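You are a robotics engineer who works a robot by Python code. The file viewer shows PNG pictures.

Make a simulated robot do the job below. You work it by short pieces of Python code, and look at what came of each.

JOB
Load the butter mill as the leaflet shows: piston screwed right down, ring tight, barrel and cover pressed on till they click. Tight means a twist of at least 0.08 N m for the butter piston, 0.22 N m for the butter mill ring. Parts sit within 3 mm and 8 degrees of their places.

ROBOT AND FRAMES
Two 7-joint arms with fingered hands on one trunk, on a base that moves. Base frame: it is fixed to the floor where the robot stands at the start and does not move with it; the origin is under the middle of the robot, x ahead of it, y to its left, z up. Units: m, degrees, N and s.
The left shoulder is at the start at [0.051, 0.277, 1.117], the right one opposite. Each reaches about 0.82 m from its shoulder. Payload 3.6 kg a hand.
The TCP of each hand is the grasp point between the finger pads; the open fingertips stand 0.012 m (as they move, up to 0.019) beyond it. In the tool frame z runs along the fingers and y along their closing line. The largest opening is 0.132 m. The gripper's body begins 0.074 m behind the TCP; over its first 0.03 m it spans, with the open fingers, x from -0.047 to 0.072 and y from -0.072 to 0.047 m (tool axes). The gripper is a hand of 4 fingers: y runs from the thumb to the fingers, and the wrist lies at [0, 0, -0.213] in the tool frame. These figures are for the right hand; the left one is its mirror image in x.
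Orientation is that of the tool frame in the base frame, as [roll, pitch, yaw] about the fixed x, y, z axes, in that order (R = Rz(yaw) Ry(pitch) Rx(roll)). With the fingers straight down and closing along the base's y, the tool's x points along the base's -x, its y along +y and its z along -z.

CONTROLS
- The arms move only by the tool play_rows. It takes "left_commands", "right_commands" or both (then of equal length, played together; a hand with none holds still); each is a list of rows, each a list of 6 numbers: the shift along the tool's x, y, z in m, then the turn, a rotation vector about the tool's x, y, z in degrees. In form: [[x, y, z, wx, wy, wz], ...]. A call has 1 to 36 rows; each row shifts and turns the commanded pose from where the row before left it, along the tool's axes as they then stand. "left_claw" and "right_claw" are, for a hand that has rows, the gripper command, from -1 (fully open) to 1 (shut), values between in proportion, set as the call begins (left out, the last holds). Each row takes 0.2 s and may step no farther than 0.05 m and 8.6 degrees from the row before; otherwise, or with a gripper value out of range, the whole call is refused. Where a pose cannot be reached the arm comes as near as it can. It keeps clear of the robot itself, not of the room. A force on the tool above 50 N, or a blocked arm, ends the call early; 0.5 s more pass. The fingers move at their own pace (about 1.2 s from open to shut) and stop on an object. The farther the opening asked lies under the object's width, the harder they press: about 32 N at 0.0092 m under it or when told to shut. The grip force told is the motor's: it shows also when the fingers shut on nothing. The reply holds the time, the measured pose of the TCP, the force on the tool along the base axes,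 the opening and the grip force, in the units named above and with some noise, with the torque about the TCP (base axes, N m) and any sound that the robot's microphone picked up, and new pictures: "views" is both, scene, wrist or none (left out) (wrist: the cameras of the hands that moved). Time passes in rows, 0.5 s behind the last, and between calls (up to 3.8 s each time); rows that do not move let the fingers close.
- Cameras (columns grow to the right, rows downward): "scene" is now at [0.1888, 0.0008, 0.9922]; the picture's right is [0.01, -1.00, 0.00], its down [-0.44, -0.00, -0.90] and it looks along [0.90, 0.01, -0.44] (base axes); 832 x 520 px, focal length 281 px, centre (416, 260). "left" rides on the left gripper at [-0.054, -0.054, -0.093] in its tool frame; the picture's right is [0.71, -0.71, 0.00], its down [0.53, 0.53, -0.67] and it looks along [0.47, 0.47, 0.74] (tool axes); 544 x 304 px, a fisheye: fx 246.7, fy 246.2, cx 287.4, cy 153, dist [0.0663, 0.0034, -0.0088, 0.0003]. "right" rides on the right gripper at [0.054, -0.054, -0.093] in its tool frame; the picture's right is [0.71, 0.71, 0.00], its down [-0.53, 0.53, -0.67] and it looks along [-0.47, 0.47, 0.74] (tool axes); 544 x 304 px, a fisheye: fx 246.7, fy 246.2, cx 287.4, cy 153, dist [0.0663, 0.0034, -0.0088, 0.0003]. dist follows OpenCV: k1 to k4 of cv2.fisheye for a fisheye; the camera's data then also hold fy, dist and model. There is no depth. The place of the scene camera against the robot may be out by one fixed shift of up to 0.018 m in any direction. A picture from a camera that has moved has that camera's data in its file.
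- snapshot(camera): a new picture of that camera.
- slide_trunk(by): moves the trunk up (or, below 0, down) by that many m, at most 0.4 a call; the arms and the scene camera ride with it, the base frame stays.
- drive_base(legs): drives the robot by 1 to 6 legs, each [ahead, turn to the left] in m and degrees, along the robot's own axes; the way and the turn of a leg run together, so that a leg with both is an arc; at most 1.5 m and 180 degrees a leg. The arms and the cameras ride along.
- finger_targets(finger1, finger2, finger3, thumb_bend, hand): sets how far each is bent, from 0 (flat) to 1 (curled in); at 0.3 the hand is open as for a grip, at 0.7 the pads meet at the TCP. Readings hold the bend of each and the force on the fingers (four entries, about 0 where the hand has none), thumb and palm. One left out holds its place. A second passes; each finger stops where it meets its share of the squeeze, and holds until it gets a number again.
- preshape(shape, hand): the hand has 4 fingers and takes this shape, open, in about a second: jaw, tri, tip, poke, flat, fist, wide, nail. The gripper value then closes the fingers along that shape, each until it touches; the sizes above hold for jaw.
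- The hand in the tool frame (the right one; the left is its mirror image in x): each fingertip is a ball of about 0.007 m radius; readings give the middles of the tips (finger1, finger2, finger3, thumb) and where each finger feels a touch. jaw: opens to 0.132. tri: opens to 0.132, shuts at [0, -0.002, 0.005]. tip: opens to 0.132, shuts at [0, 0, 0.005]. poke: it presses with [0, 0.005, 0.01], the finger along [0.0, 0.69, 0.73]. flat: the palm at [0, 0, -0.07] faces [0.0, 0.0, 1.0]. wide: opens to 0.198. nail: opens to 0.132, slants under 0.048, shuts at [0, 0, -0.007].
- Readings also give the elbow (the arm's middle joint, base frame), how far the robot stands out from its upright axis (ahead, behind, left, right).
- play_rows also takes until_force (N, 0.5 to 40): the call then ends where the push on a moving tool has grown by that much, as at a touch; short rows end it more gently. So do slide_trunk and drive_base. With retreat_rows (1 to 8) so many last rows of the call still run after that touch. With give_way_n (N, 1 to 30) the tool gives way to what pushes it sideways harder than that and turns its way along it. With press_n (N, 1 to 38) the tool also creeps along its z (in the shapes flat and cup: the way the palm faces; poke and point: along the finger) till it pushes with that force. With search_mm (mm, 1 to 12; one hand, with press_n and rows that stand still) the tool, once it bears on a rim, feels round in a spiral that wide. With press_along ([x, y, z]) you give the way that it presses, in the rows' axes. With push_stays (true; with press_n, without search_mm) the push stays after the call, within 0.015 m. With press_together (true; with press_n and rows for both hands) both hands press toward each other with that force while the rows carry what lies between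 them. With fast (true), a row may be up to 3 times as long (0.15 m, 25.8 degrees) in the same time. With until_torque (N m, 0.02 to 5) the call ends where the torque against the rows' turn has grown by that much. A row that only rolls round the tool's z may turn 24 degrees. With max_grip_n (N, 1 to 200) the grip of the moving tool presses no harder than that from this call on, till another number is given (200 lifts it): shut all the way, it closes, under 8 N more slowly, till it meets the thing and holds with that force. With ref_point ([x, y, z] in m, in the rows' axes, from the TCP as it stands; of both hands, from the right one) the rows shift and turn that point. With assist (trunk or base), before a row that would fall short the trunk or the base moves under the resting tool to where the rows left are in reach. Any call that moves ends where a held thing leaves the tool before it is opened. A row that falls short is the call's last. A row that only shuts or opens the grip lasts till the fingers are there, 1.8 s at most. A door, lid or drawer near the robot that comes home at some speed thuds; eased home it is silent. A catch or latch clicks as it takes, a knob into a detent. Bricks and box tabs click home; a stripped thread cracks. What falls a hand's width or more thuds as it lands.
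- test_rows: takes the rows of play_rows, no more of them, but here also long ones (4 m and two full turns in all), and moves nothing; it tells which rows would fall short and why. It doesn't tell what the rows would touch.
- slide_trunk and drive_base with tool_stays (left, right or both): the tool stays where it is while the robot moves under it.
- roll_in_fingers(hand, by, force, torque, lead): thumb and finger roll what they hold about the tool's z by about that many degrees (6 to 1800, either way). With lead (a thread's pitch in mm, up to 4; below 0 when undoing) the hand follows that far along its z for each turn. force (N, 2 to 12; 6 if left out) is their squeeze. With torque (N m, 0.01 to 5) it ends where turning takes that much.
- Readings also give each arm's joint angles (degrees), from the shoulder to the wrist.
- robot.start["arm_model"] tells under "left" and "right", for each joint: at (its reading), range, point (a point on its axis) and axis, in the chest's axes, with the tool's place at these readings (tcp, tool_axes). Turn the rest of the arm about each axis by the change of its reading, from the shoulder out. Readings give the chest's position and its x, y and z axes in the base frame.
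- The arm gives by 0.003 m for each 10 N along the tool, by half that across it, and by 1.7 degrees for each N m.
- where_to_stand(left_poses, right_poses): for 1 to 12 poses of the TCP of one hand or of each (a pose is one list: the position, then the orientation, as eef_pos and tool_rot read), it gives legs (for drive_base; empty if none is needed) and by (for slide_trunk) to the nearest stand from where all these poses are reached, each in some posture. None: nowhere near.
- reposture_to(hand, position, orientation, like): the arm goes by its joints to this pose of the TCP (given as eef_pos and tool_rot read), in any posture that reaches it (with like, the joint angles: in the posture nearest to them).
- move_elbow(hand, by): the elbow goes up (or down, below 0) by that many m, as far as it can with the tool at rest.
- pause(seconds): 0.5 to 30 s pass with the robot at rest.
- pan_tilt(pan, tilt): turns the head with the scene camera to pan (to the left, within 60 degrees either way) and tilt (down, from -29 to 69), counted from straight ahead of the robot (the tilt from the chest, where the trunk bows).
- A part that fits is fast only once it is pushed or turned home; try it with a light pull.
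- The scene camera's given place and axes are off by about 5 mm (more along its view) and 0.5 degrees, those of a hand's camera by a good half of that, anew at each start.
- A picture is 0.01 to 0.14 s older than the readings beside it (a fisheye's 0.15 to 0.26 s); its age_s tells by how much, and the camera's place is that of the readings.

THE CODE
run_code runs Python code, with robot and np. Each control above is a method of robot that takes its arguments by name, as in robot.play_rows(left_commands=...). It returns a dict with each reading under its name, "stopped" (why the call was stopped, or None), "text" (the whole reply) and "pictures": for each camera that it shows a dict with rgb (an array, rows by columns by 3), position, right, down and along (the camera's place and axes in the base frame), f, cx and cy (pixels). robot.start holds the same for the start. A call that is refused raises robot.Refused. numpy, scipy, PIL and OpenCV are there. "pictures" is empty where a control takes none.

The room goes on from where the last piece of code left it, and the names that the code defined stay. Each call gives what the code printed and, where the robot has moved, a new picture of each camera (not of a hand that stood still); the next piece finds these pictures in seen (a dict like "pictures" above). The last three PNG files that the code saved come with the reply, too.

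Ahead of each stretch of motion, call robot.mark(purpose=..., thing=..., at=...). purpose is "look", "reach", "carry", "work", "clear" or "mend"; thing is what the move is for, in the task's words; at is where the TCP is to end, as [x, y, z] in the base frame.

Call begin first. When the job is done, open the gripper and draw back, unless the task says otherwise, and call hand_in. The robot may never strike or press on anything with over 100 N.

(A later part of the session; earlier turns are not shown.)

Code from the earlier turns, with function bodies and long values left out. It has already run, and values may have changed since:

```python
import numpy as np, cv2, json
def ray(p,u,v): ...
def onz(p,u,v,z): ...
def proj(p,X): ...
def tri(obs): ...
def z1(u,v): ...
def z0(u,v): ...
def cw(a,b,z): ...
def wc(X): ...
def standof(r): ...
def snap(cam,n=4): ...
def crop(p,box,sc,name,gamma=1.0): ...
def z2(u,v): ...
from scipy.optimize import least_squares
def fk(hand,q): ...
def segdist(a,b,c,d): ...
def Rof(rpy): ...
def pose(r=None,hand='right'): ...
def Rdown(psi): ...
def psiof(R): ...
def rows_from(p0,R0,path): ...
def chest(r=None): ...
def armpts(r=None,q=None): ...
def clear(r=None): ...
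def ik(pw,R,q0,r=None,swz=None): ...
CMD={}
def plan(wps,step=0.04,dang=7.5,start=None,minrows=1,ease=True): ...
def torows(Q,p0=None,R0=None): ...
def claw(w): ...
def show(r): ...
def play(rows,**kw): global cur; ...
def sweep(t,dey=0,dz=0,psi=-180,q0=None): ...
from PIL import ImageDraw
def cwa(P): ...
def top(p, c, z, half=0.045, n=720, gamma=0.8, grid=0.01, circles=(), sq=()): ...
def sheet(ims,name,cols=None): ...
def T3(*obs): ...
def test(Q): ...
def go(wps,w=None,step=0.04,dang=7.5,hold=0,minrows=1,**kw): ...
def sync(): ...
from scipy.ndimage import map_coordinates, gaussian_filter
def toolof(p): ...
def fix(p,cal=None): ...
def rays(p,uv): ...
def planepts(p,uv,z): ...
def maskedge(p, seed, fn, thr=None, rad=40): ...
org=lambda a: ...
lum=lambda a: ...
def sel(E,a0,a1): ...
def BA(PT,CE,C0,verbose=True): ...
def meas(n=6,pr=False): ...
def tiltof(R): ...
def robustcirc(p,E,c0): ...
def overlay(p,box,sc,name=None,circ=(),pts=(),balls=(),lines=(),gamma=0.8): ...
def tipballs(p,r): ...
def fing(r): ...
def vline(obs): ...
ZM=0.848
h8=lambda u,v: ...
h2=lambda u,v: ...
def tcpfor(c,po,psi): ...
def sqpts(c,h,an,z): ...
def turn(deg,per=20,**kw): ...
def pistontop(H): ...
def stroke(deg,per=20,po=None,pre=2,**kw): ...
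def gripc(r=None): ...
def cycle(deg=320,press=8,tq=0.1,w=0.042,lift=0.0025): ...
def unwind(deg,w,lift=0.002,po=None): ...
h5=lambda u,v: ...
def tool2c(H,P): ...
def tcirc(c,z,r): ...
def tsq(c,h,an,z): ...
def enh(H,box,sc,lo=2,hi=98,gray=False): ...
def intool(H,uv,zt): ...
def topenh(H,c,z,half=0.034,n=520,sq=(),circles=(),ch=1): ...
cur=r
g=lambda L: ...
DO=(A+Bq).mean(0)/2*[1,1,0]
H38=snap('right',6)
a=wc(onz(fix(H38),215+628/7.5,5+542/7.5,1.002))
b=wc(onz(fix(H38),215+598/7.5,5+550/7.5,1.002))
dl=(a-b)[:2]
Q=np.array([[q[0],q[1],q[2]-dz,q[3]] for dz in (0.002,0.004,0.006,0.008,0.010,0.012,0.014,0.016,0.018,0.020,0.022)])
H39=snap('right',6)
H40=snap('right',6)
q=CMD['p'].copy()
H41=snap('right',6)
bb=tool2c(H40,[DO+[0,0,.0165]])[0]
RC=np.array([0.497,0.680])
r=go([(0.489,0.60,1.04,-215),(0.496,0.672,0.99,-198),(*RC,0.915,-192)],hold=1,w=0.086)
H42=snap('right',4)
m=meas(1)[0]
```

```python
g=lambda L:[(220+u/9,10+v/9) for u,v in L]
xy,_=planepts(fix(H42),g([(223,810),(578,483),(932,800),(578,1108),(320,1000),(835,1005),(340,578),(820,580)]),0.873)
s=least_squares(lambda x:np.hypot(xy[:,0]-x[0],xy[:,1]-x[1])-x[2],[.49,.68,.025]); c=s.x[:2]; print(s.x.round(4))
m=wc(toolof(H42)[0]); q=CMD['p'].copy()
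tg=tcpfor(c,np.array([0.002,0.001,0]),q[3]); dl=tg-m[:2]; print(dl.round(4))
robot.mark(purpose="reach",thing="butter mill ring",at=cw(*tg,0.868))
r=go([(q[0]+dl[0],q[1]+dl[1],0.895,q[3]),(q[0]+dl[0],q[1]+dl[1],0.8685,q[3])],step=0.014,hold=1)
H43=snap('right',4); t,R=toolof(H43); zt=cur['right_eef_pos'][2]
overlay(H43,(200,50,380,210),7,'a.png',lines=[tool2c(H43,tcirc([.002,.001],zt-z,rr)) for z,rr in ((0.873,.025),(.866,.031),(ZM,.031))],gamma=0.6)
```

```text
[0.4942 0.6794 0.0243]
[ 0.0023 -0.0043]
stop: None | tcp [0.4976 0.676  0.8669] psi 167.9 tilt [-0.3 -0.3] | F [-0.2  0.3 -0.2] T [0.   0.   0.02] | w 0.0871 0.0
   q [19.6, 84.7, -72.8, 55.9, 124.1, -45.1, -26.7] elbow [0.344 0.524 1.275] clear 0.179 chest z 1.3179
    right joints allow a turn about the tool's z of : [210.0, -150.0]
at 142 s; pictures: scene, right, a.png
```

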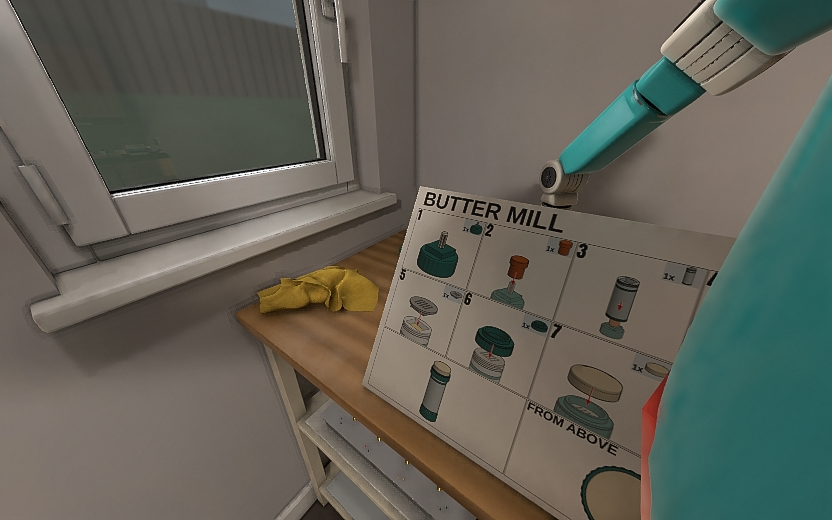

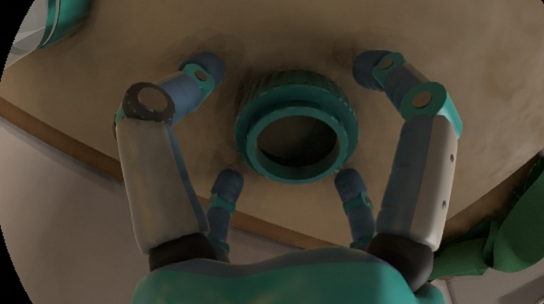

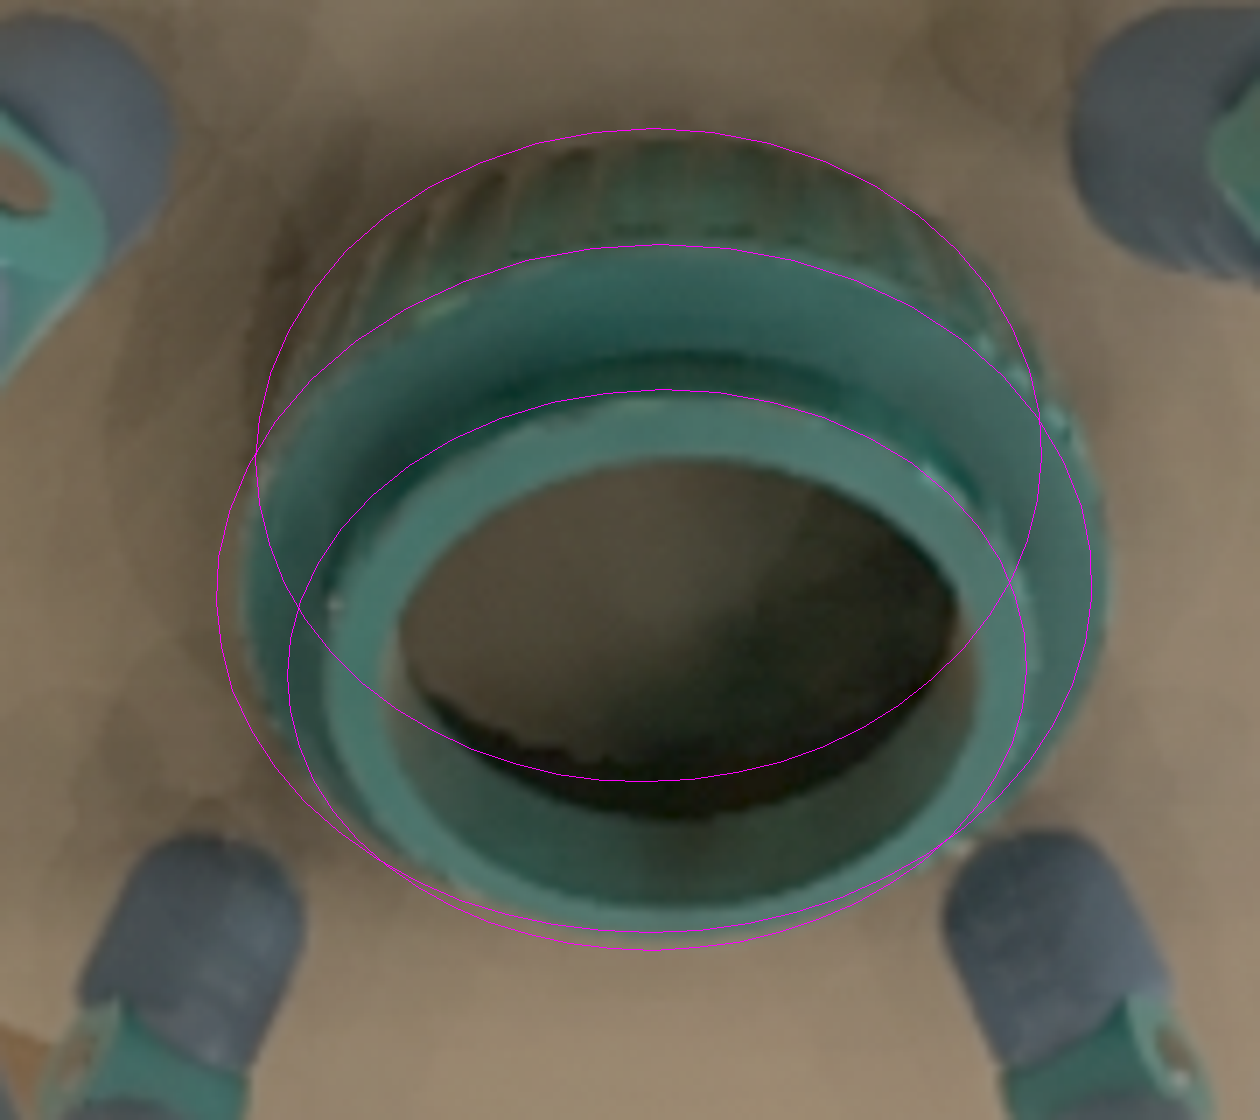

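```python
q=CMD['p'].copy(); q[:2]+=[-0.0016,0.0024]; q[2]+=0.0005
r=play(torows(np.array([q]))+[[0]*6]*5,right_claw=1.0,max_grip_n=30); CMD['p']=q; fing(r); print(gripc())
H44=snap('right',4); zt=cur['right_eef_pos'][2]; go_=gripc()
overlay(H44,(200,50,380,210),7,'a.png',lines=[tool2c(H44,tcirc(go_,zt-z,rr)) for z,rr in ((0.873,.0243),(.866,.0307),(ZM,.0307))],gamma=0.6)
```

```text
stop: None | tcp [0.4961 0.6793 0.8683] psi 167.9 tilt [-0.3 -0.3] | F [0.4 0.3 0.1] T [ 0.    0.01 -0.01] | w 0.0592 30.3
   q [20.1, 84.7, -72.9, 56.0, 123.7, -45.3, -26.2] elbow [0.344 0.526 1.277] clear 0.179 chest z 1.3179
    left_mean force : [-0.08, -0.17, -0.06]
    right_mean force : [0.11, -0.02, -0.05]
    right_touch : [[0.0319, 0.0, 0.0039], [0.0007, 0.0347, 0.0054], [-0.033, 0.0011, 0.0046], [-0.0003, -0.031, 0.0036]]
    right joints allow a turn about the tool's z of : [210.0, -150.0]
tips [[0.0346, -0.0008, 0.0042], [0.0004, 0.0373, 0.0053], [-0.0364, 0.0001, 0.0052], [-0.0001, -0.0341, 0.0044]] forces [25.0, 27.2, 26.1, 0.0, 26.2, 0.1] bend [0.53, 0.52, 0.52, 0.52]
[-0.0009  0.0016  0.    ]
at 144 s; pictures: scene, right, a.png
```

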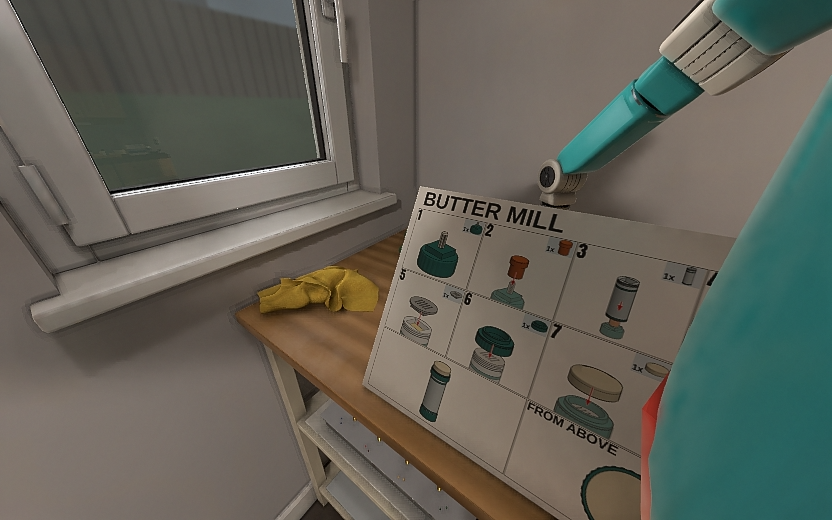

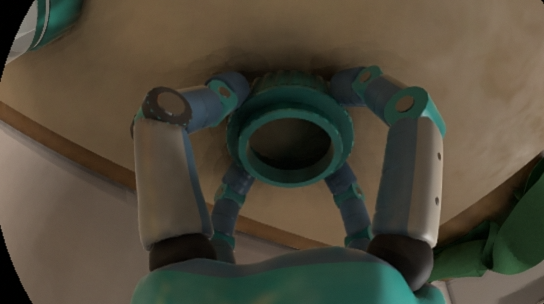

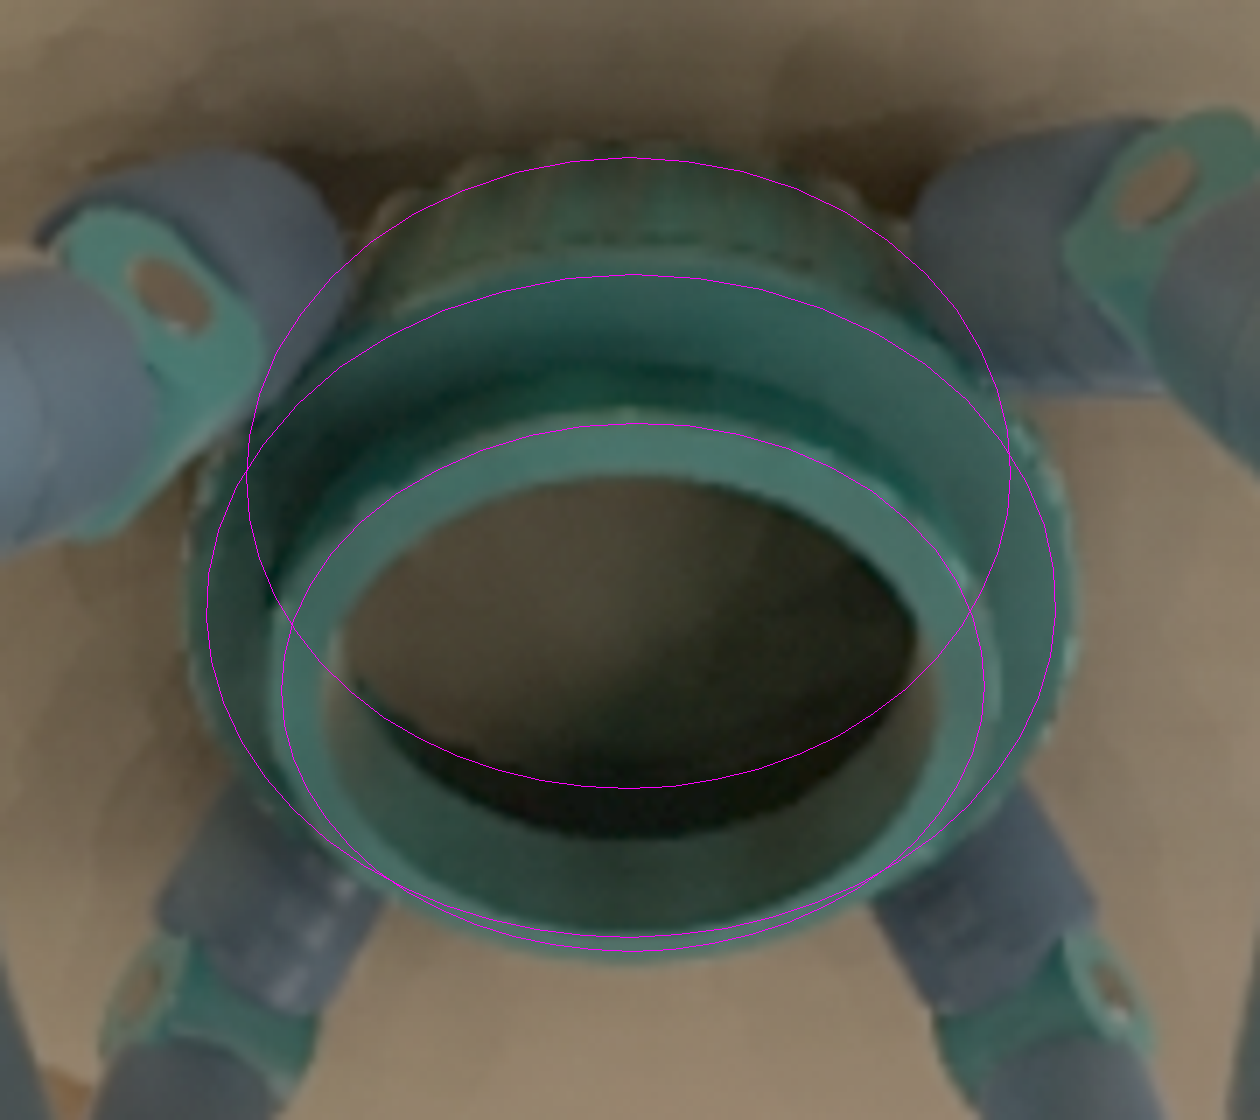

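```python
def circedge(H,c,zt,r,sign,ch=1,span=0.0025,angs=range(0,360,6)):
    # edge points near a circle given in the tool frame
    t,R=toolof(H); f=fix(H); img=gaussian_filter(H['rgb'][...,ch].astype(float) if ch is not None else H['rgb'].mean(-1),0.5); out=[]
    rr=np.linspace(r-span,r+span,41)
    for a in np.radians(list(angs)):
        P=np.c_[c[0]+rr*np.cos(a),c[1]+rr*np.sin(a),np.full(41,zt)]; uv=proj(f,t+P@R.T)
        pr=map_coordinates(img,[uv[:,1]-.5,uv[:,0]-.5],order=3); gd=np.gradient(pr)*sign; k=np.argmax(gd)
        if 1<k<39 and gd[k]>0.35: out.append(uv[k])
    return np.array(out)
def fitc(H,E,zt,r=None,x0=(0,0)):
    if r is None:
        X=intool(H,E,zt); s=least_squares(lambda x:np.hypot(X[:,0]-x[0],X[:,1]-x[1])-x[2],[*x0,.02],loss='cauchy',f_scale=1.5e-4)
    else:
        def f(x):
            X=intool(H,E,x[2]); return np.hypot(X[:,0]-x[0],X[:,1]-x[1])-r
        s=least_squares(f,[*x0,zt],loss='cauchy',f_scale=1.5e-4,x_scale=1e-3)
    return s.x,np.median(np.abs(s.fun))
E42=circedge(H42,(-0.001,-0.003),0.0415,0.0208,1,span=0.003); print('H42',len(E42),fitc(H42,E42,0.0415),fitc(H42,E42,0.0405))
E43=circedge(H43,(0.0032,0.0022),-0.006,0.0205,1); print('H43',len(E43),fitc(H43,E43,-0.006),fitc(H43,E43,-0.0048))
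E44=circedge(H44,(-0.0009,0.0016),-0.0047,0.0213,1)
for z in (-0.004,-0.005,-0.006,-0.007,-0.008): print('H44',z,len(E44),fitc(H44,E44,z))
```

```text
H42 60 (array([-0.00191538, -0.00215912,  0.02054584]), np.float64(6.328522190934133e-05)) (array([-0.00149581, -0.00255823,  0.02039308]), np.float64(6.270219251801844e-05))
H43 60 (array([0.00302959, 0.00223249, 0.02030019]), np.float64(8.678366956164224e-05)) (array([0.00231959, 0.00303281, 0.02057999]), np.float64(8.785334949145893e-05))
H44 -0.004 59 (array([-0.0020114 ,  0.00251694,  0.02157332]), np.float64(8.504331291110667e-05))
H44 -0.005 59 (array([-0.00137668,  0.00186192,  0.02133116]), np.float64(8.414905638500295e-05))
H44 -0.006 59 (array([-0.00074195,  0.00120689,  0.021089  ]), np.float64(8.324909034721634e-05))
H44 -0.007 59 (array([-0.00010722,  0.00055186,  0.02084683]), np.float64(8.234529385709247e-05))
H44 -0.008 59 (array([ 0.00052752, -0.00010317,  0.02060467]), np.float64(8.143568600301951e-05))
at 144 s; pictures: none, as the robot has not moved
```

```python
RO=np.array([-0.0012,0.002,0])
for z in (0.014,0.016,0.018):
    X=intool(H44,[(200+630/7,50+140/7)],z)[0]; print(z,np.hypot(*(X-RO)[:2]).round(4))
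X=intool(H44,[(200+185/7,50+610/7),(200+1080/7,50+610/7)],0.002); print(np.hypot(*(X[0]-X[1])[:2])/2)
MB=np.array([0.485,0.5243]); ps=-75
tg=np.r_[tcpfor(MB,RO,ps),1.032]
robot.mark(purpose="carry",thing="butter mill ring",at=cw(*tg))
q=CMD['p']
r=go([(q[0],q[1]+0.003,0.93,-189),(0.493,0.672,1.02,-160),(0.488,0.60,1.048,-115),tuple(tg)+(ps,)],step=0.035,dang=7.7,hold=2); fing(r)
H45=snap('right',6); print(meas(1)[0].round(4),tg.round(4))
bb=tool2c(H45,[RO+[0,0,.016]])[0]; print(bb.round(4))
overlay(H45,(215,5,375,195),7,'a.png',circ=[(*bb[:2],1.0035,.0275),(*bb[:2],0.872,.0275),(*bb[:2],0.978,.0275)],lines=[tool2c(H45,tcirc(RO,-0.0052,.0213)),tool2c(H45,tcirc(RO,0.016,.032))],gamma=0.8)
overlay(H41,(215,5,375,195),7,'b.png',circ=[(*MB,1.0035,.0275),(*MB,0.872,.0275),(*MB,0.978,.0275)],gamma=0.8)
```

```text
0.014 0.0352
0.016 0.0344
0.018 0.0335
0.03193797580312566
stop: None | tcp [0.4854 0.5234 1.0322] psi -75.3 tilt [ 0.1 -0.2] | F [ 0.3 -0.9  0.2] T [-0.01 -0.01 -0.01] | w 0.0591 30.3
   q [29.2, 124.4, -99.5, 93.0, 144.8, -36.5, -161.6] elbow [0.314 0.435 1.461] clear 0.242 chest z 1.3167
    left_mean force : [-0.02, -0.01, 0.05]
    right_mean force : [-0.49, 0.21, -0.35]
    right_touch : [[0.0297, 0.0011, 0.0034], [-0.0011, 0.0346, 0.0054], [-0.0335, 0.0006, 0.005], [-0.0014, -0.0303, 0.004]]
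    right joints allow a turn about the tool's z of : [340.0, -10.0]
tips [[0.0339, -0.0003, 0.0039], [0.0004, 0.0373, 0.0053], [-0.0364, 0.0001, 0.0052], [-0.0001, -0.0341, 0.0044]] forces [25.1, 28.6, 29.2, 0.0, 25.4, 0.1] bend [0.54, 0.52, 0.52, 0.52]
[0.4858 0.5239 1.0306] [0.4872 0.5237 1.032 ]
[0.4836 0.5245 1.0146]
at 148 s; pictures: scene, right, a.png, b.png
```

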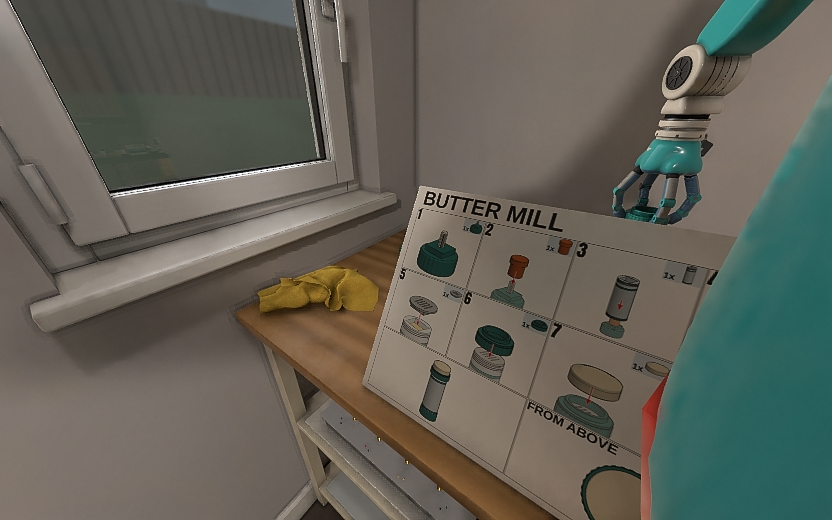

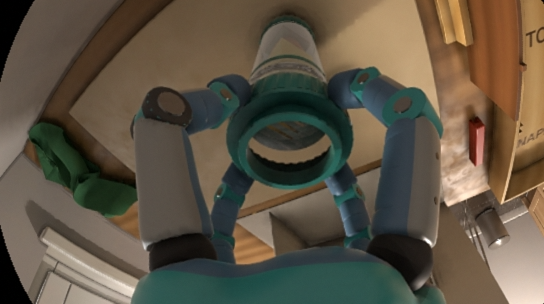

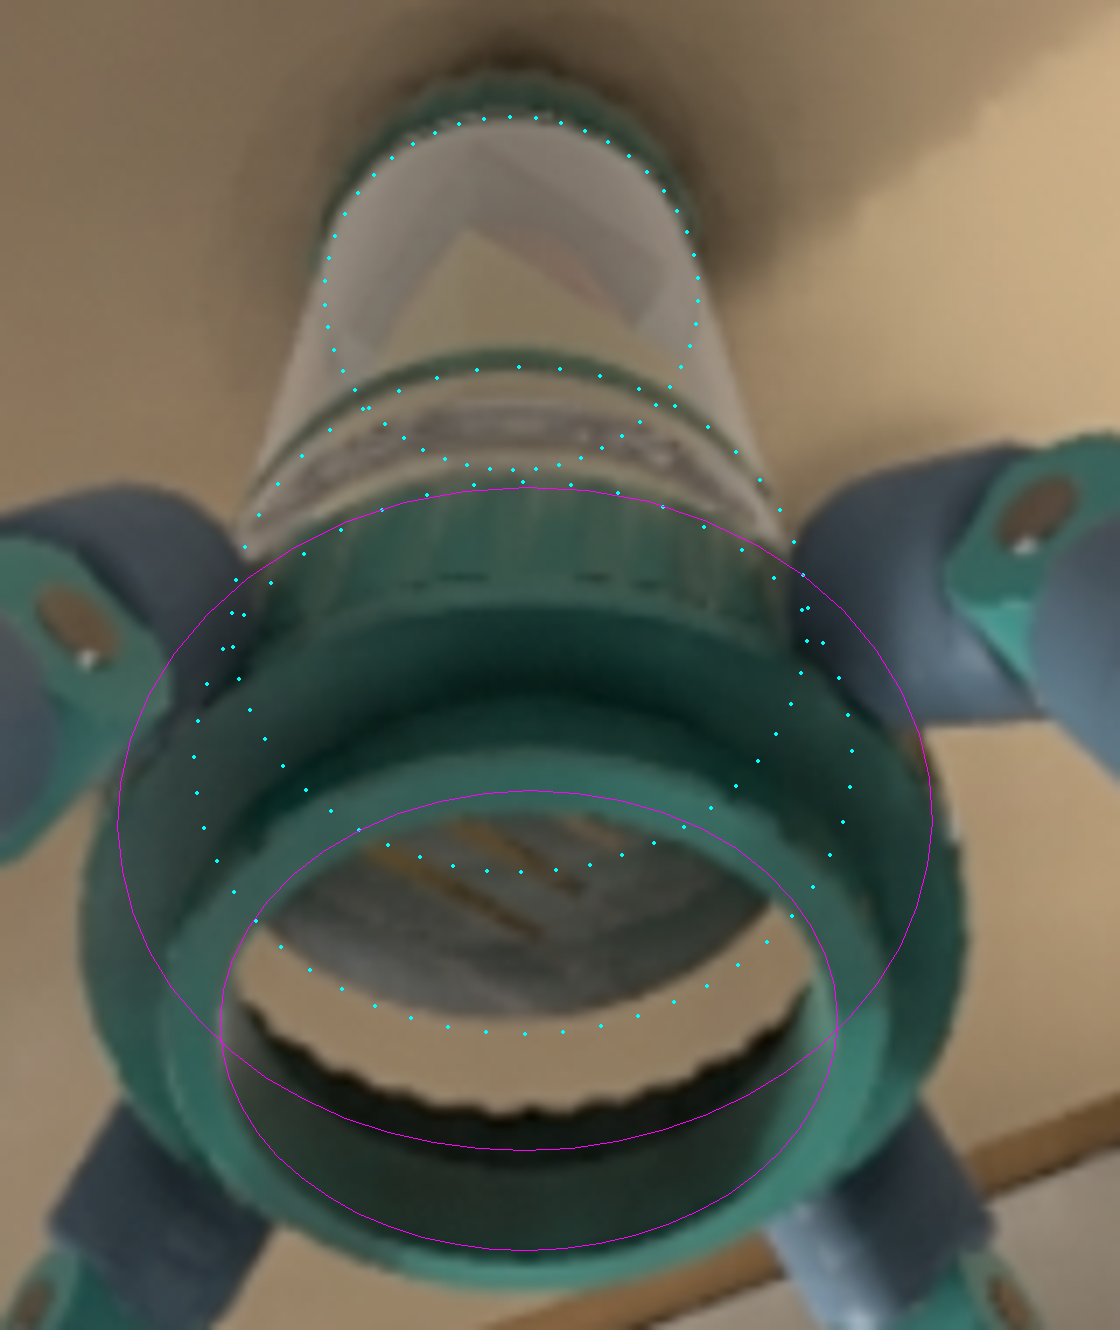

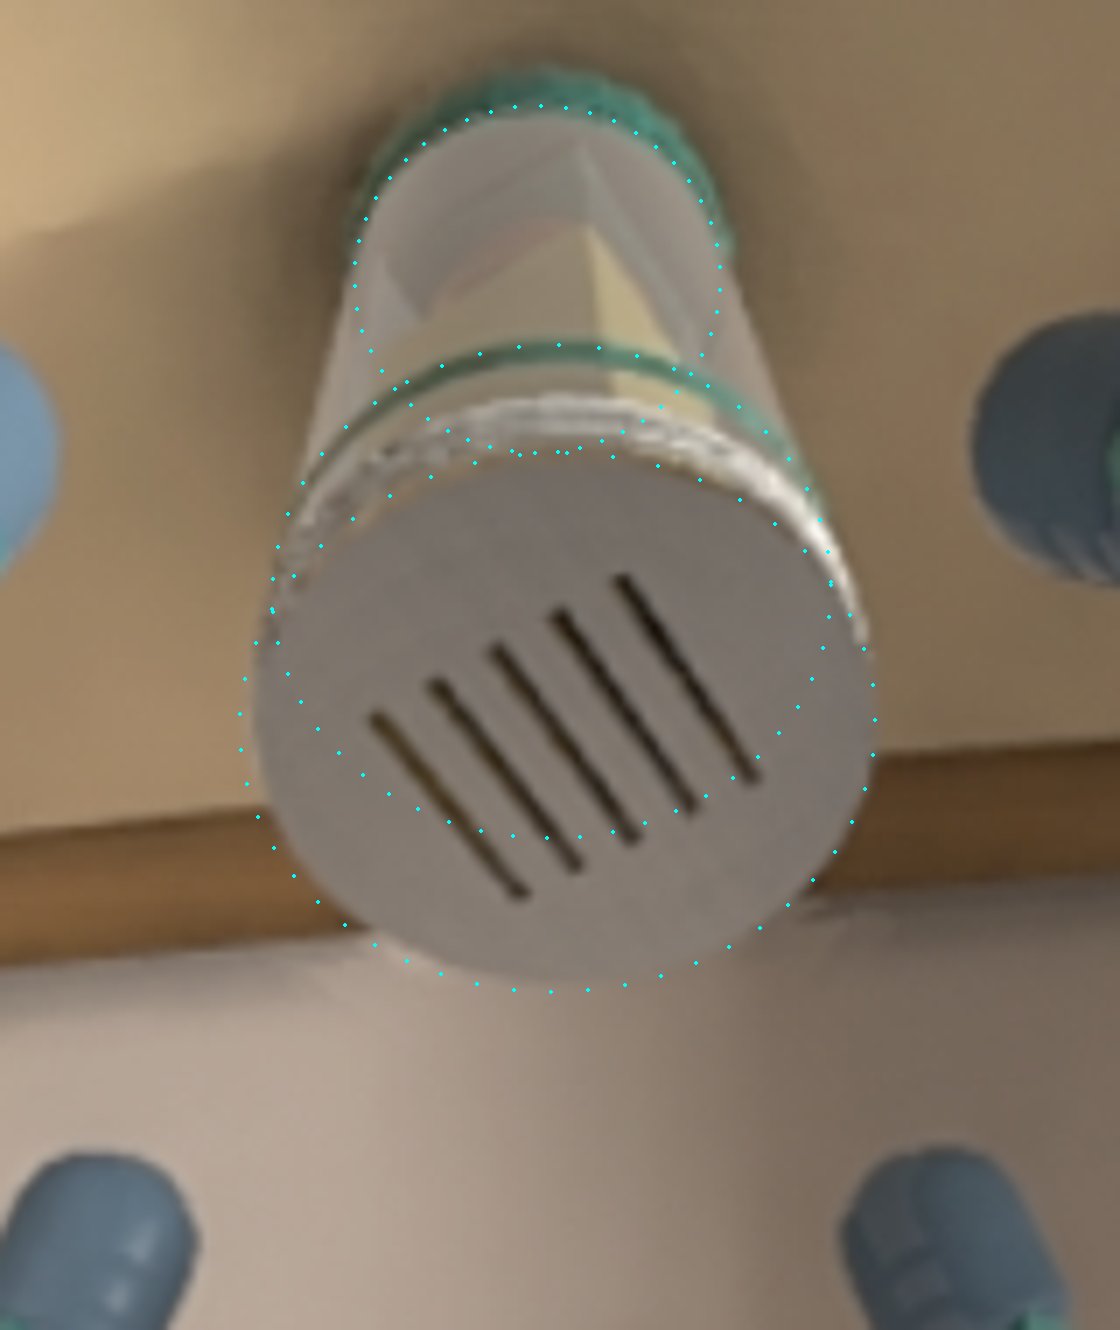

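```python
def fit3(H,E,r,x0):
    t,R=toolof(H); f=fix(H); d=rays(f,E)@R; o=R.T@(f['position']-t)
    def res(x):
        n=np.array([x[3],x[4],1.]); n/=np.linalg.norm(n); X=o+d*(((x[:3]-o)@n)/(d@n))[:,None]; return np.linalg.norm(X-x[:3],axis=1)-r
    s=least_squares(res,[*x0,0,0],loss='cauchy',f_scale=1.5e-4,x_scale=[1e-3]*3+[.02]*2)
    return s.x[:3].round(4),np.degrees(s.x[3:]).round(1),np.median(np.abs(s.fun)).round(5)
def ringE(H,c,z):
    E1=circedge(H,c,z,0.0213,1,ch=1,span=0.003); 
    return E1
gr=lambda H:dict(H,rgb=np.repeat((np.clip((H['rgb'][...,1].astype(float)-H['rgb'][...,0])*2+H['rgb'][...,1]*0.5+40,0,255))[...,None],3,-1))
E45=circedge(gr(H45),(-0.002,0.003),-0.0052,0.0213,1,span=0.002)
for n,H,E,x0 in (('42',H42,E42,(0,0,.046)),('43',H43,E43,(0,.005,-.002)),('44',H44,E44,(0,0,-.005)),('45',H45,E45,(0,0,-.005))):
    print(n,len(E),fit3(H,E,0.0213,x0),fit3(H,E,0.0205,x0))
ims=[]
for H,E in ((H44,E44),(H45,E45)):
    im=enh(H,(220,60,360,195),5.5); d=ImageDraw.Draw(im)
    for u,v in E: u=(u-220)*5.5;v=(v-60)*5.5; d.ellipse([u-1.5,v-1.5,u+1.5,v+1.5],fill='red')
    ims.append(im)
sheet(ims,'a.png')
S5=snap('scene',6); crop(S5,(600,160,720,240),12,'b.png',0.7)
```

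```text
42 60 (array([-0.0042, -0.    ,  0.0469]), array([-0.3,  0.5]), np.float64(7e-05)) (array([-0.002 , -0.0021,  0.0416]), array([-0.3,  0.5]), np.float64(7e-05))
43 60 (array([ 0.0001,  0.0055, -0.001 ]), array([-0.6,  0.7]), np.float64(6e-05)) (array([ 0.0022,  0.0032, -0.0045]), array([-0.6,  0.7]), np.float64(5e-05))
44 59 (array([-0.0015,  0.0019, -0.0049]), array([0. , 0.5]), np.float64(7e-05)) (array([ 0.0006, -0.0003, -0.0082]), array([0. , 0.5]), np.float64(7e-05))
45 55 (array([-0.0023,  0.0028, -0.0054]), array([-0.1, -0.2]), np.float64(8e-05)) (array([-0.0002,  0.0006, -0.0087]), array([-0.1, -0.2]), np.float64(8e-05))
at 148 s; pictures: a.png, b.png
```

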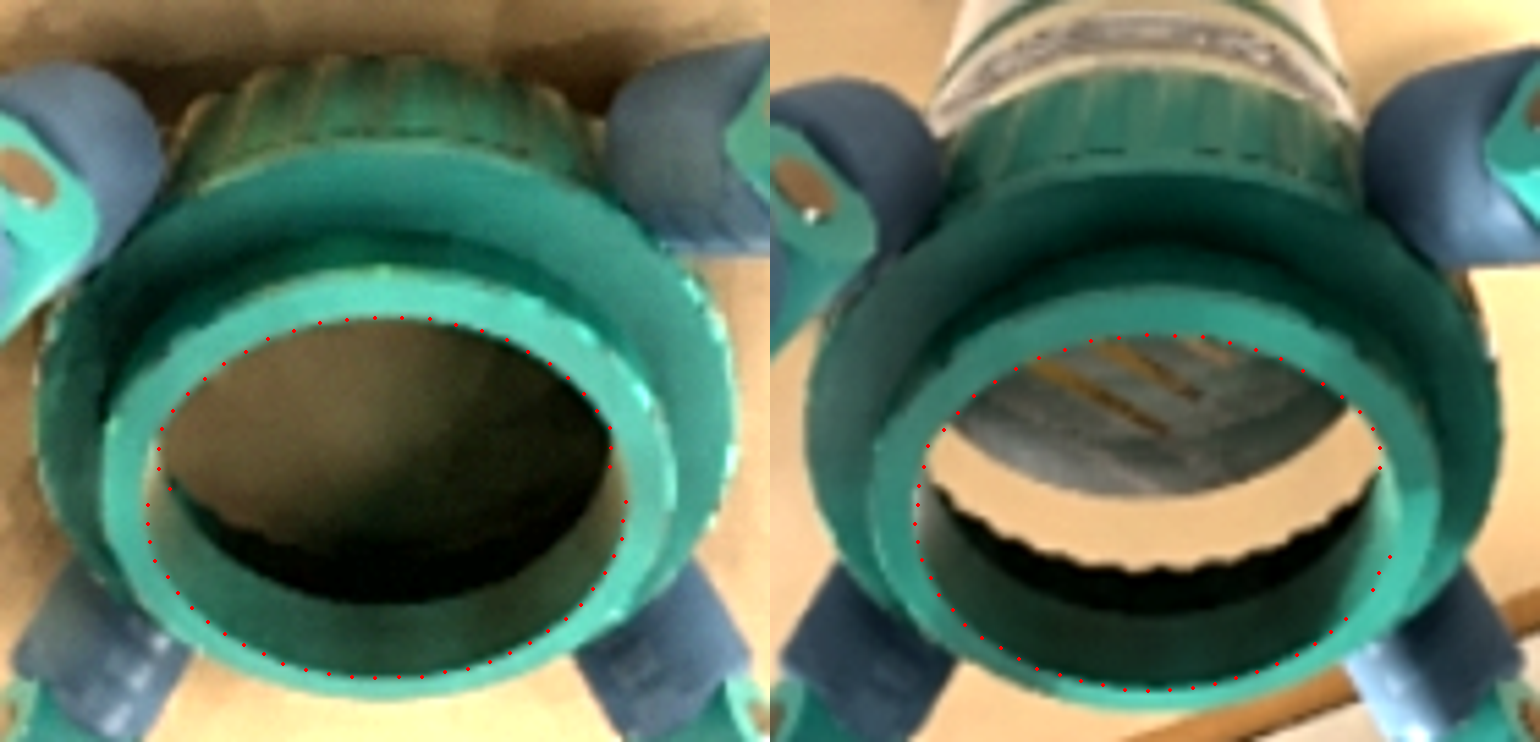

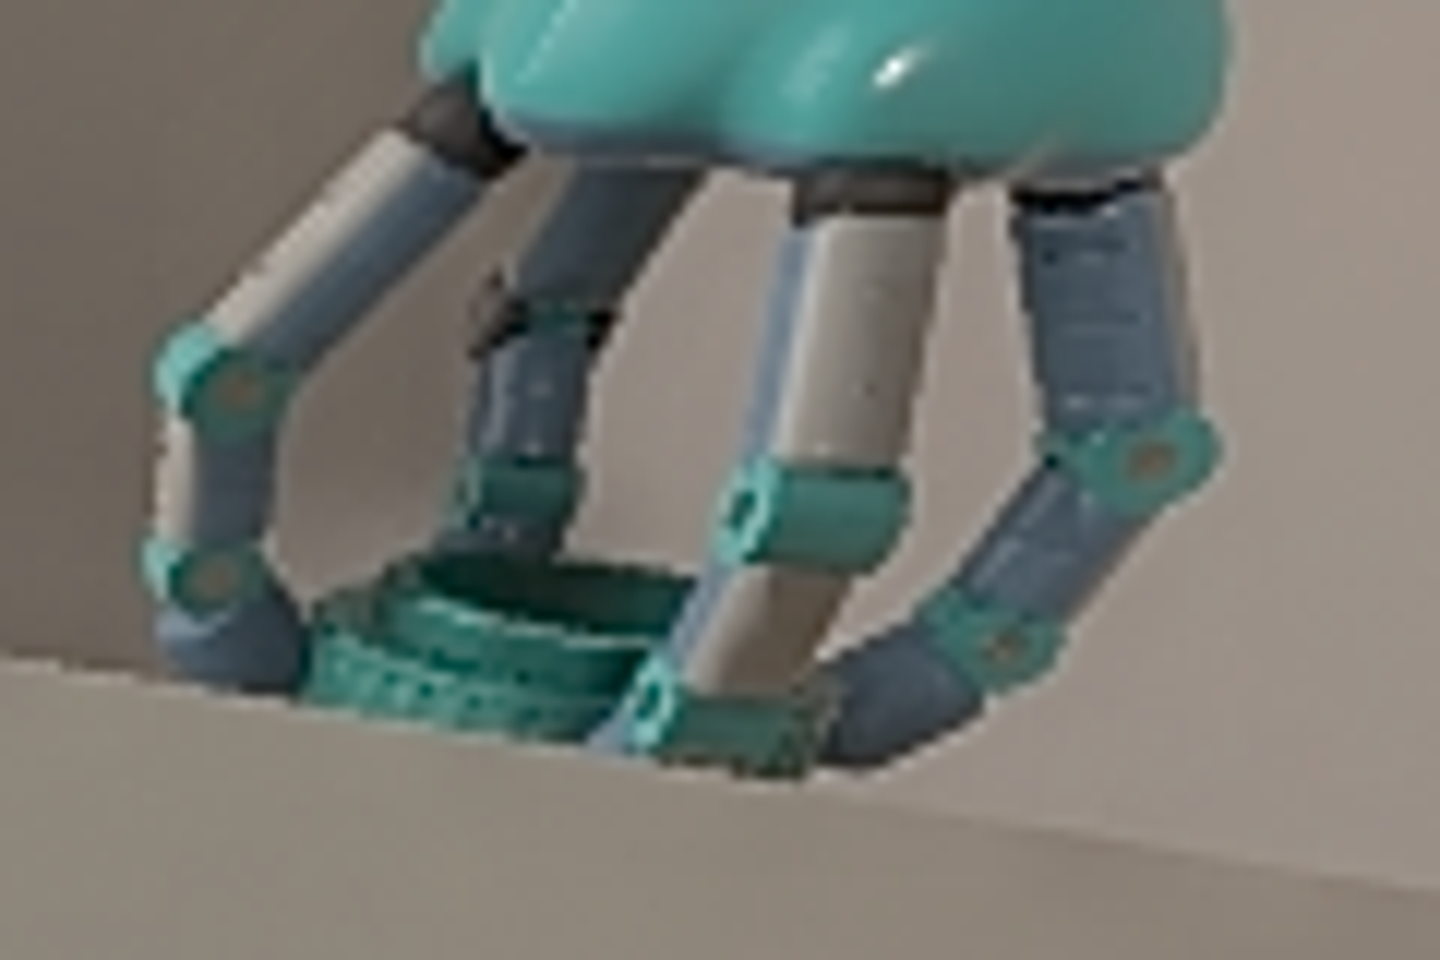

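```python
RO=np.array([-0.0017,0.0022,0])
q=CMD['p'].copy(); q[:2]+=[0.0018,-0.0008]
Q=np.array([[q[0],q[1],q[2]-0.002*k,q[3]] for k in range(1,15)])
robot.mark(purpose="carry",thing="butter mill ring",at=cw(q[0],q[1],1.012))
r=play(torows(Q),until_force=3); CMD['p']=Q[-1]
if r['stopped']: sync()
fing(r)
H46=snap('right',6)
bb=tool2c(H46,[RO+[0,0,.016]])[0]; print(bb.round(4))
overlay(H46,(215,5,375,195),7,'a.png',circ=[(*bb[:2],1.0035,.0275),(*bb[:2],0.872,.0275),(*bb[:2],0.978,.0275)],lines=[tool2c(H46,tcirc((-.0023,.0028),-0.0054,.0213))],gamma=0.8)
```

```text
stop: stopped in row 8 (right hand): the force on the tool changed by as much as was asked; the commanded pose now lies on the row's line, as far along as the tool got | tcp [0.4877 0.5238 1.0204] psi -75.3 tilt [ 0.1 -0.1] | F [ 0.6 -0.2  1.7] T [ 0.03 -0.04 -0.04] | w 0.0591 30.0
   q [34.2, 122.4, -104.7, 91.7, 143.7, -35.5, -161.3] elbow [0.324 0.435 1.455] clear 0.244 chest z 1.3199
    right_touch : [[0.0314, 0.0006, 0.004], [-0.0004, 0.034, 0.0049], [-0.033, 0.0005, 0.0047], [-0.0006, -0.031, 0.0038]]
    right joints allow a turn about the tool's z of : [340.0, -10.0]
    stopped in row 8 (right hand) : the force on the tool changed by as much as was asked; the commanded pose now lies on the row's line, as far along as the tool got
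tips [[0.0348, 0.0004, 0.0037], [0.0004, 0.0373, 0.0053], [-0.0364, 0.0001, 0.0052], [-0.0001, -0.0341, 0.0044]] forces [24.7, 28.8, 29.1, 0.0, 25.3, 0.0] bend [0.54, 0.52, 0.52, 0.52]
[0.485  0.5246 1.0031]
at 151 s; pictures: scene, right, a.png
```

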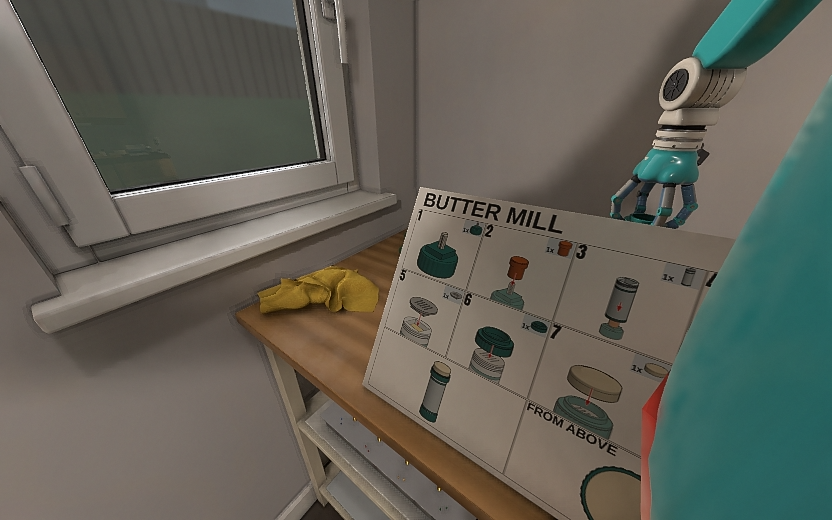

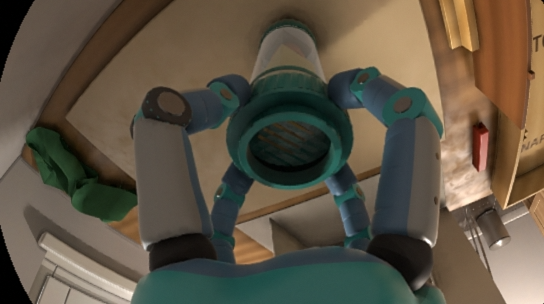

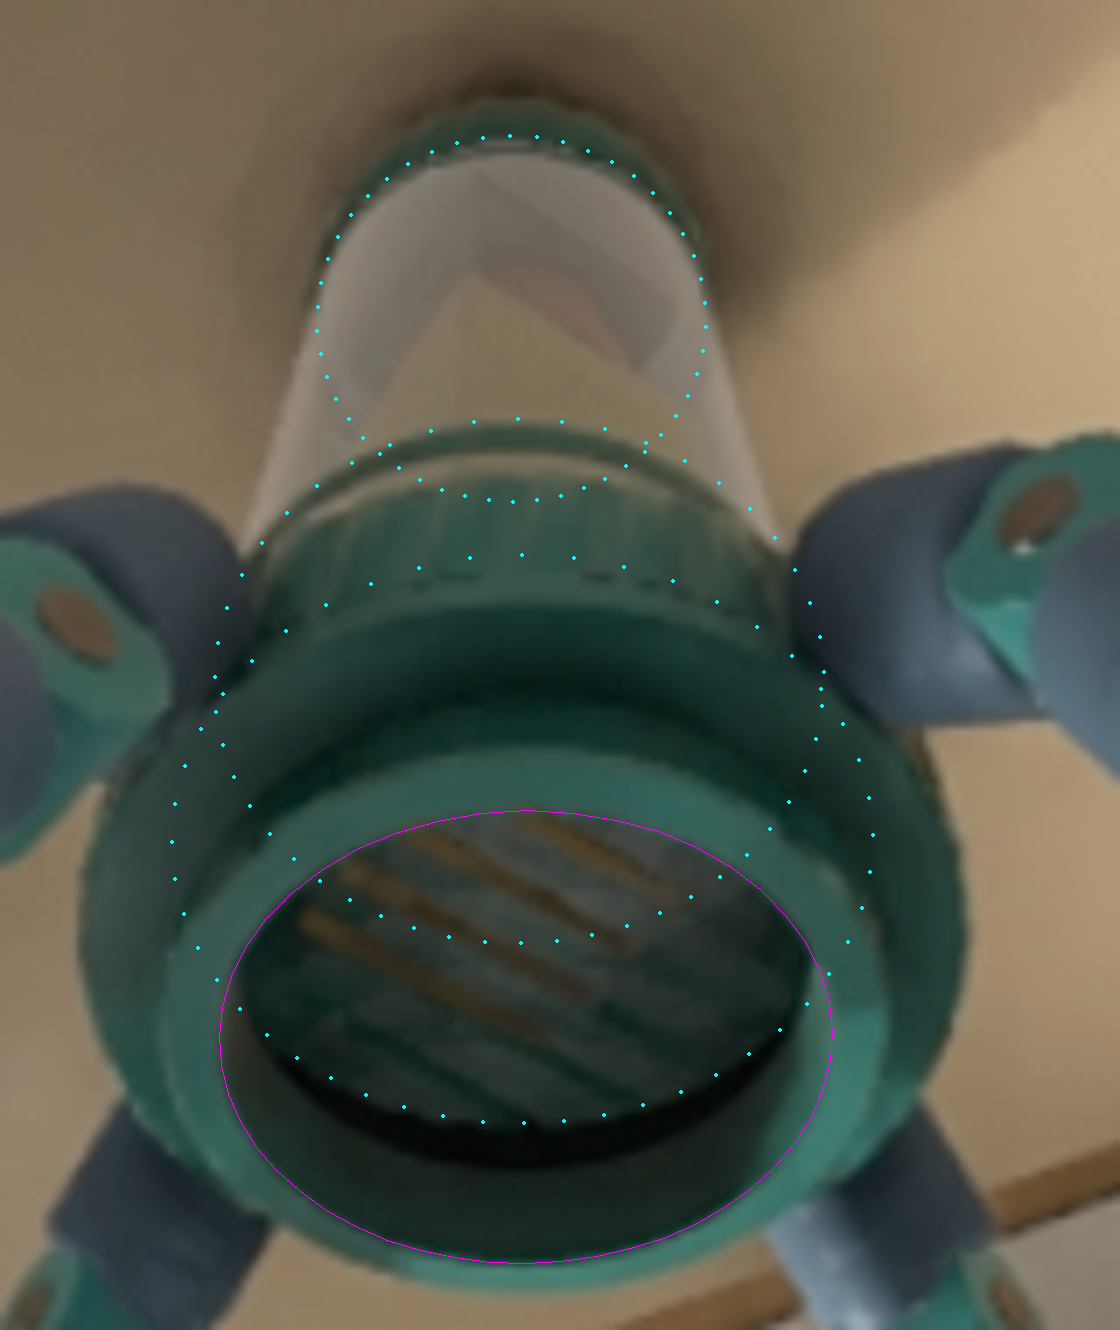

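```python
robot.mark(purpose="work",thing="butter mill ring",at=cw(0.487,0.524,1.016))
po=(gripc()+RO)/2
r=stroke(320,press_n=10,until_torque=0.13,po=po); fing(r)
H47=snap('right',6)
def ringpose(H,x0=(-.002,.0025,-.0054)):
    E=circedge(gr(H),x0[:2],x0[2],0.0213,1,span=0.002); c,tl,e=fit3(H,E,0.0213,x0); return c,tl,e,len(E)
print(ringpose(H47))
bb=tool2c(H47,[RO+[0,0,.016]])[0]; print(bb.round(4))
overlay(H47,(215,5,375,195),7,'a.png',circ=[(*bb[:2],1.0035,.0275),(*bb[:2],0.872,.0275),(*bb[:2],0.978,.0275)],lines=[tool2c(H47,tcirc((-.0023,.0028),-0.0054,.0213)),sqpts(bb[:2],.0158,25.5,0.913)],gamma=0.8)
```

```text
stop: None | tcp [0.4874 0.5242 1.0135] psi -35.0 tilt [-0.1 -0.1] | F [-0.4  0.6  8.4] T [0.03 0.02 0.02] | w 0.0594 29.7
   q [-7.4, 121.4, -72.8, 90.9, 165.4, -31.6, 144.7] elbow [0.321 0.47  1.457] clear 0.242 chest z 1.3189
    right_touch : [[0.0302, 0.0007, 0.0043], [-0.0012, 0.0341, 0.0055], [-0.0326, 0.0011, 0.0045], [-0.001, -0.0309, 0.0041]]
    right joints allow a turn about the tool's z of : [20.0, -340.0]
tips [[0.0339, 0.0008, 0.0043], [0.0004, 0.0373, 0.0053], [-0.036, 0.0011, 0.0036], [-0.0001, -0.0341, 0.0044]] forces [24.4, 29.8, 30.3, 0.0, 23.6, 0.1] bend [0.54, 0.52, 0.52, 0.52]
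(array([-0.0023,  0.0028, -0.006 ]), array([-0.2, -0.3]), np.float64(6e-05), 55)
[0.4851 0.5237 0.9962]
at 155 s; pictures: scene, right, a.png
```

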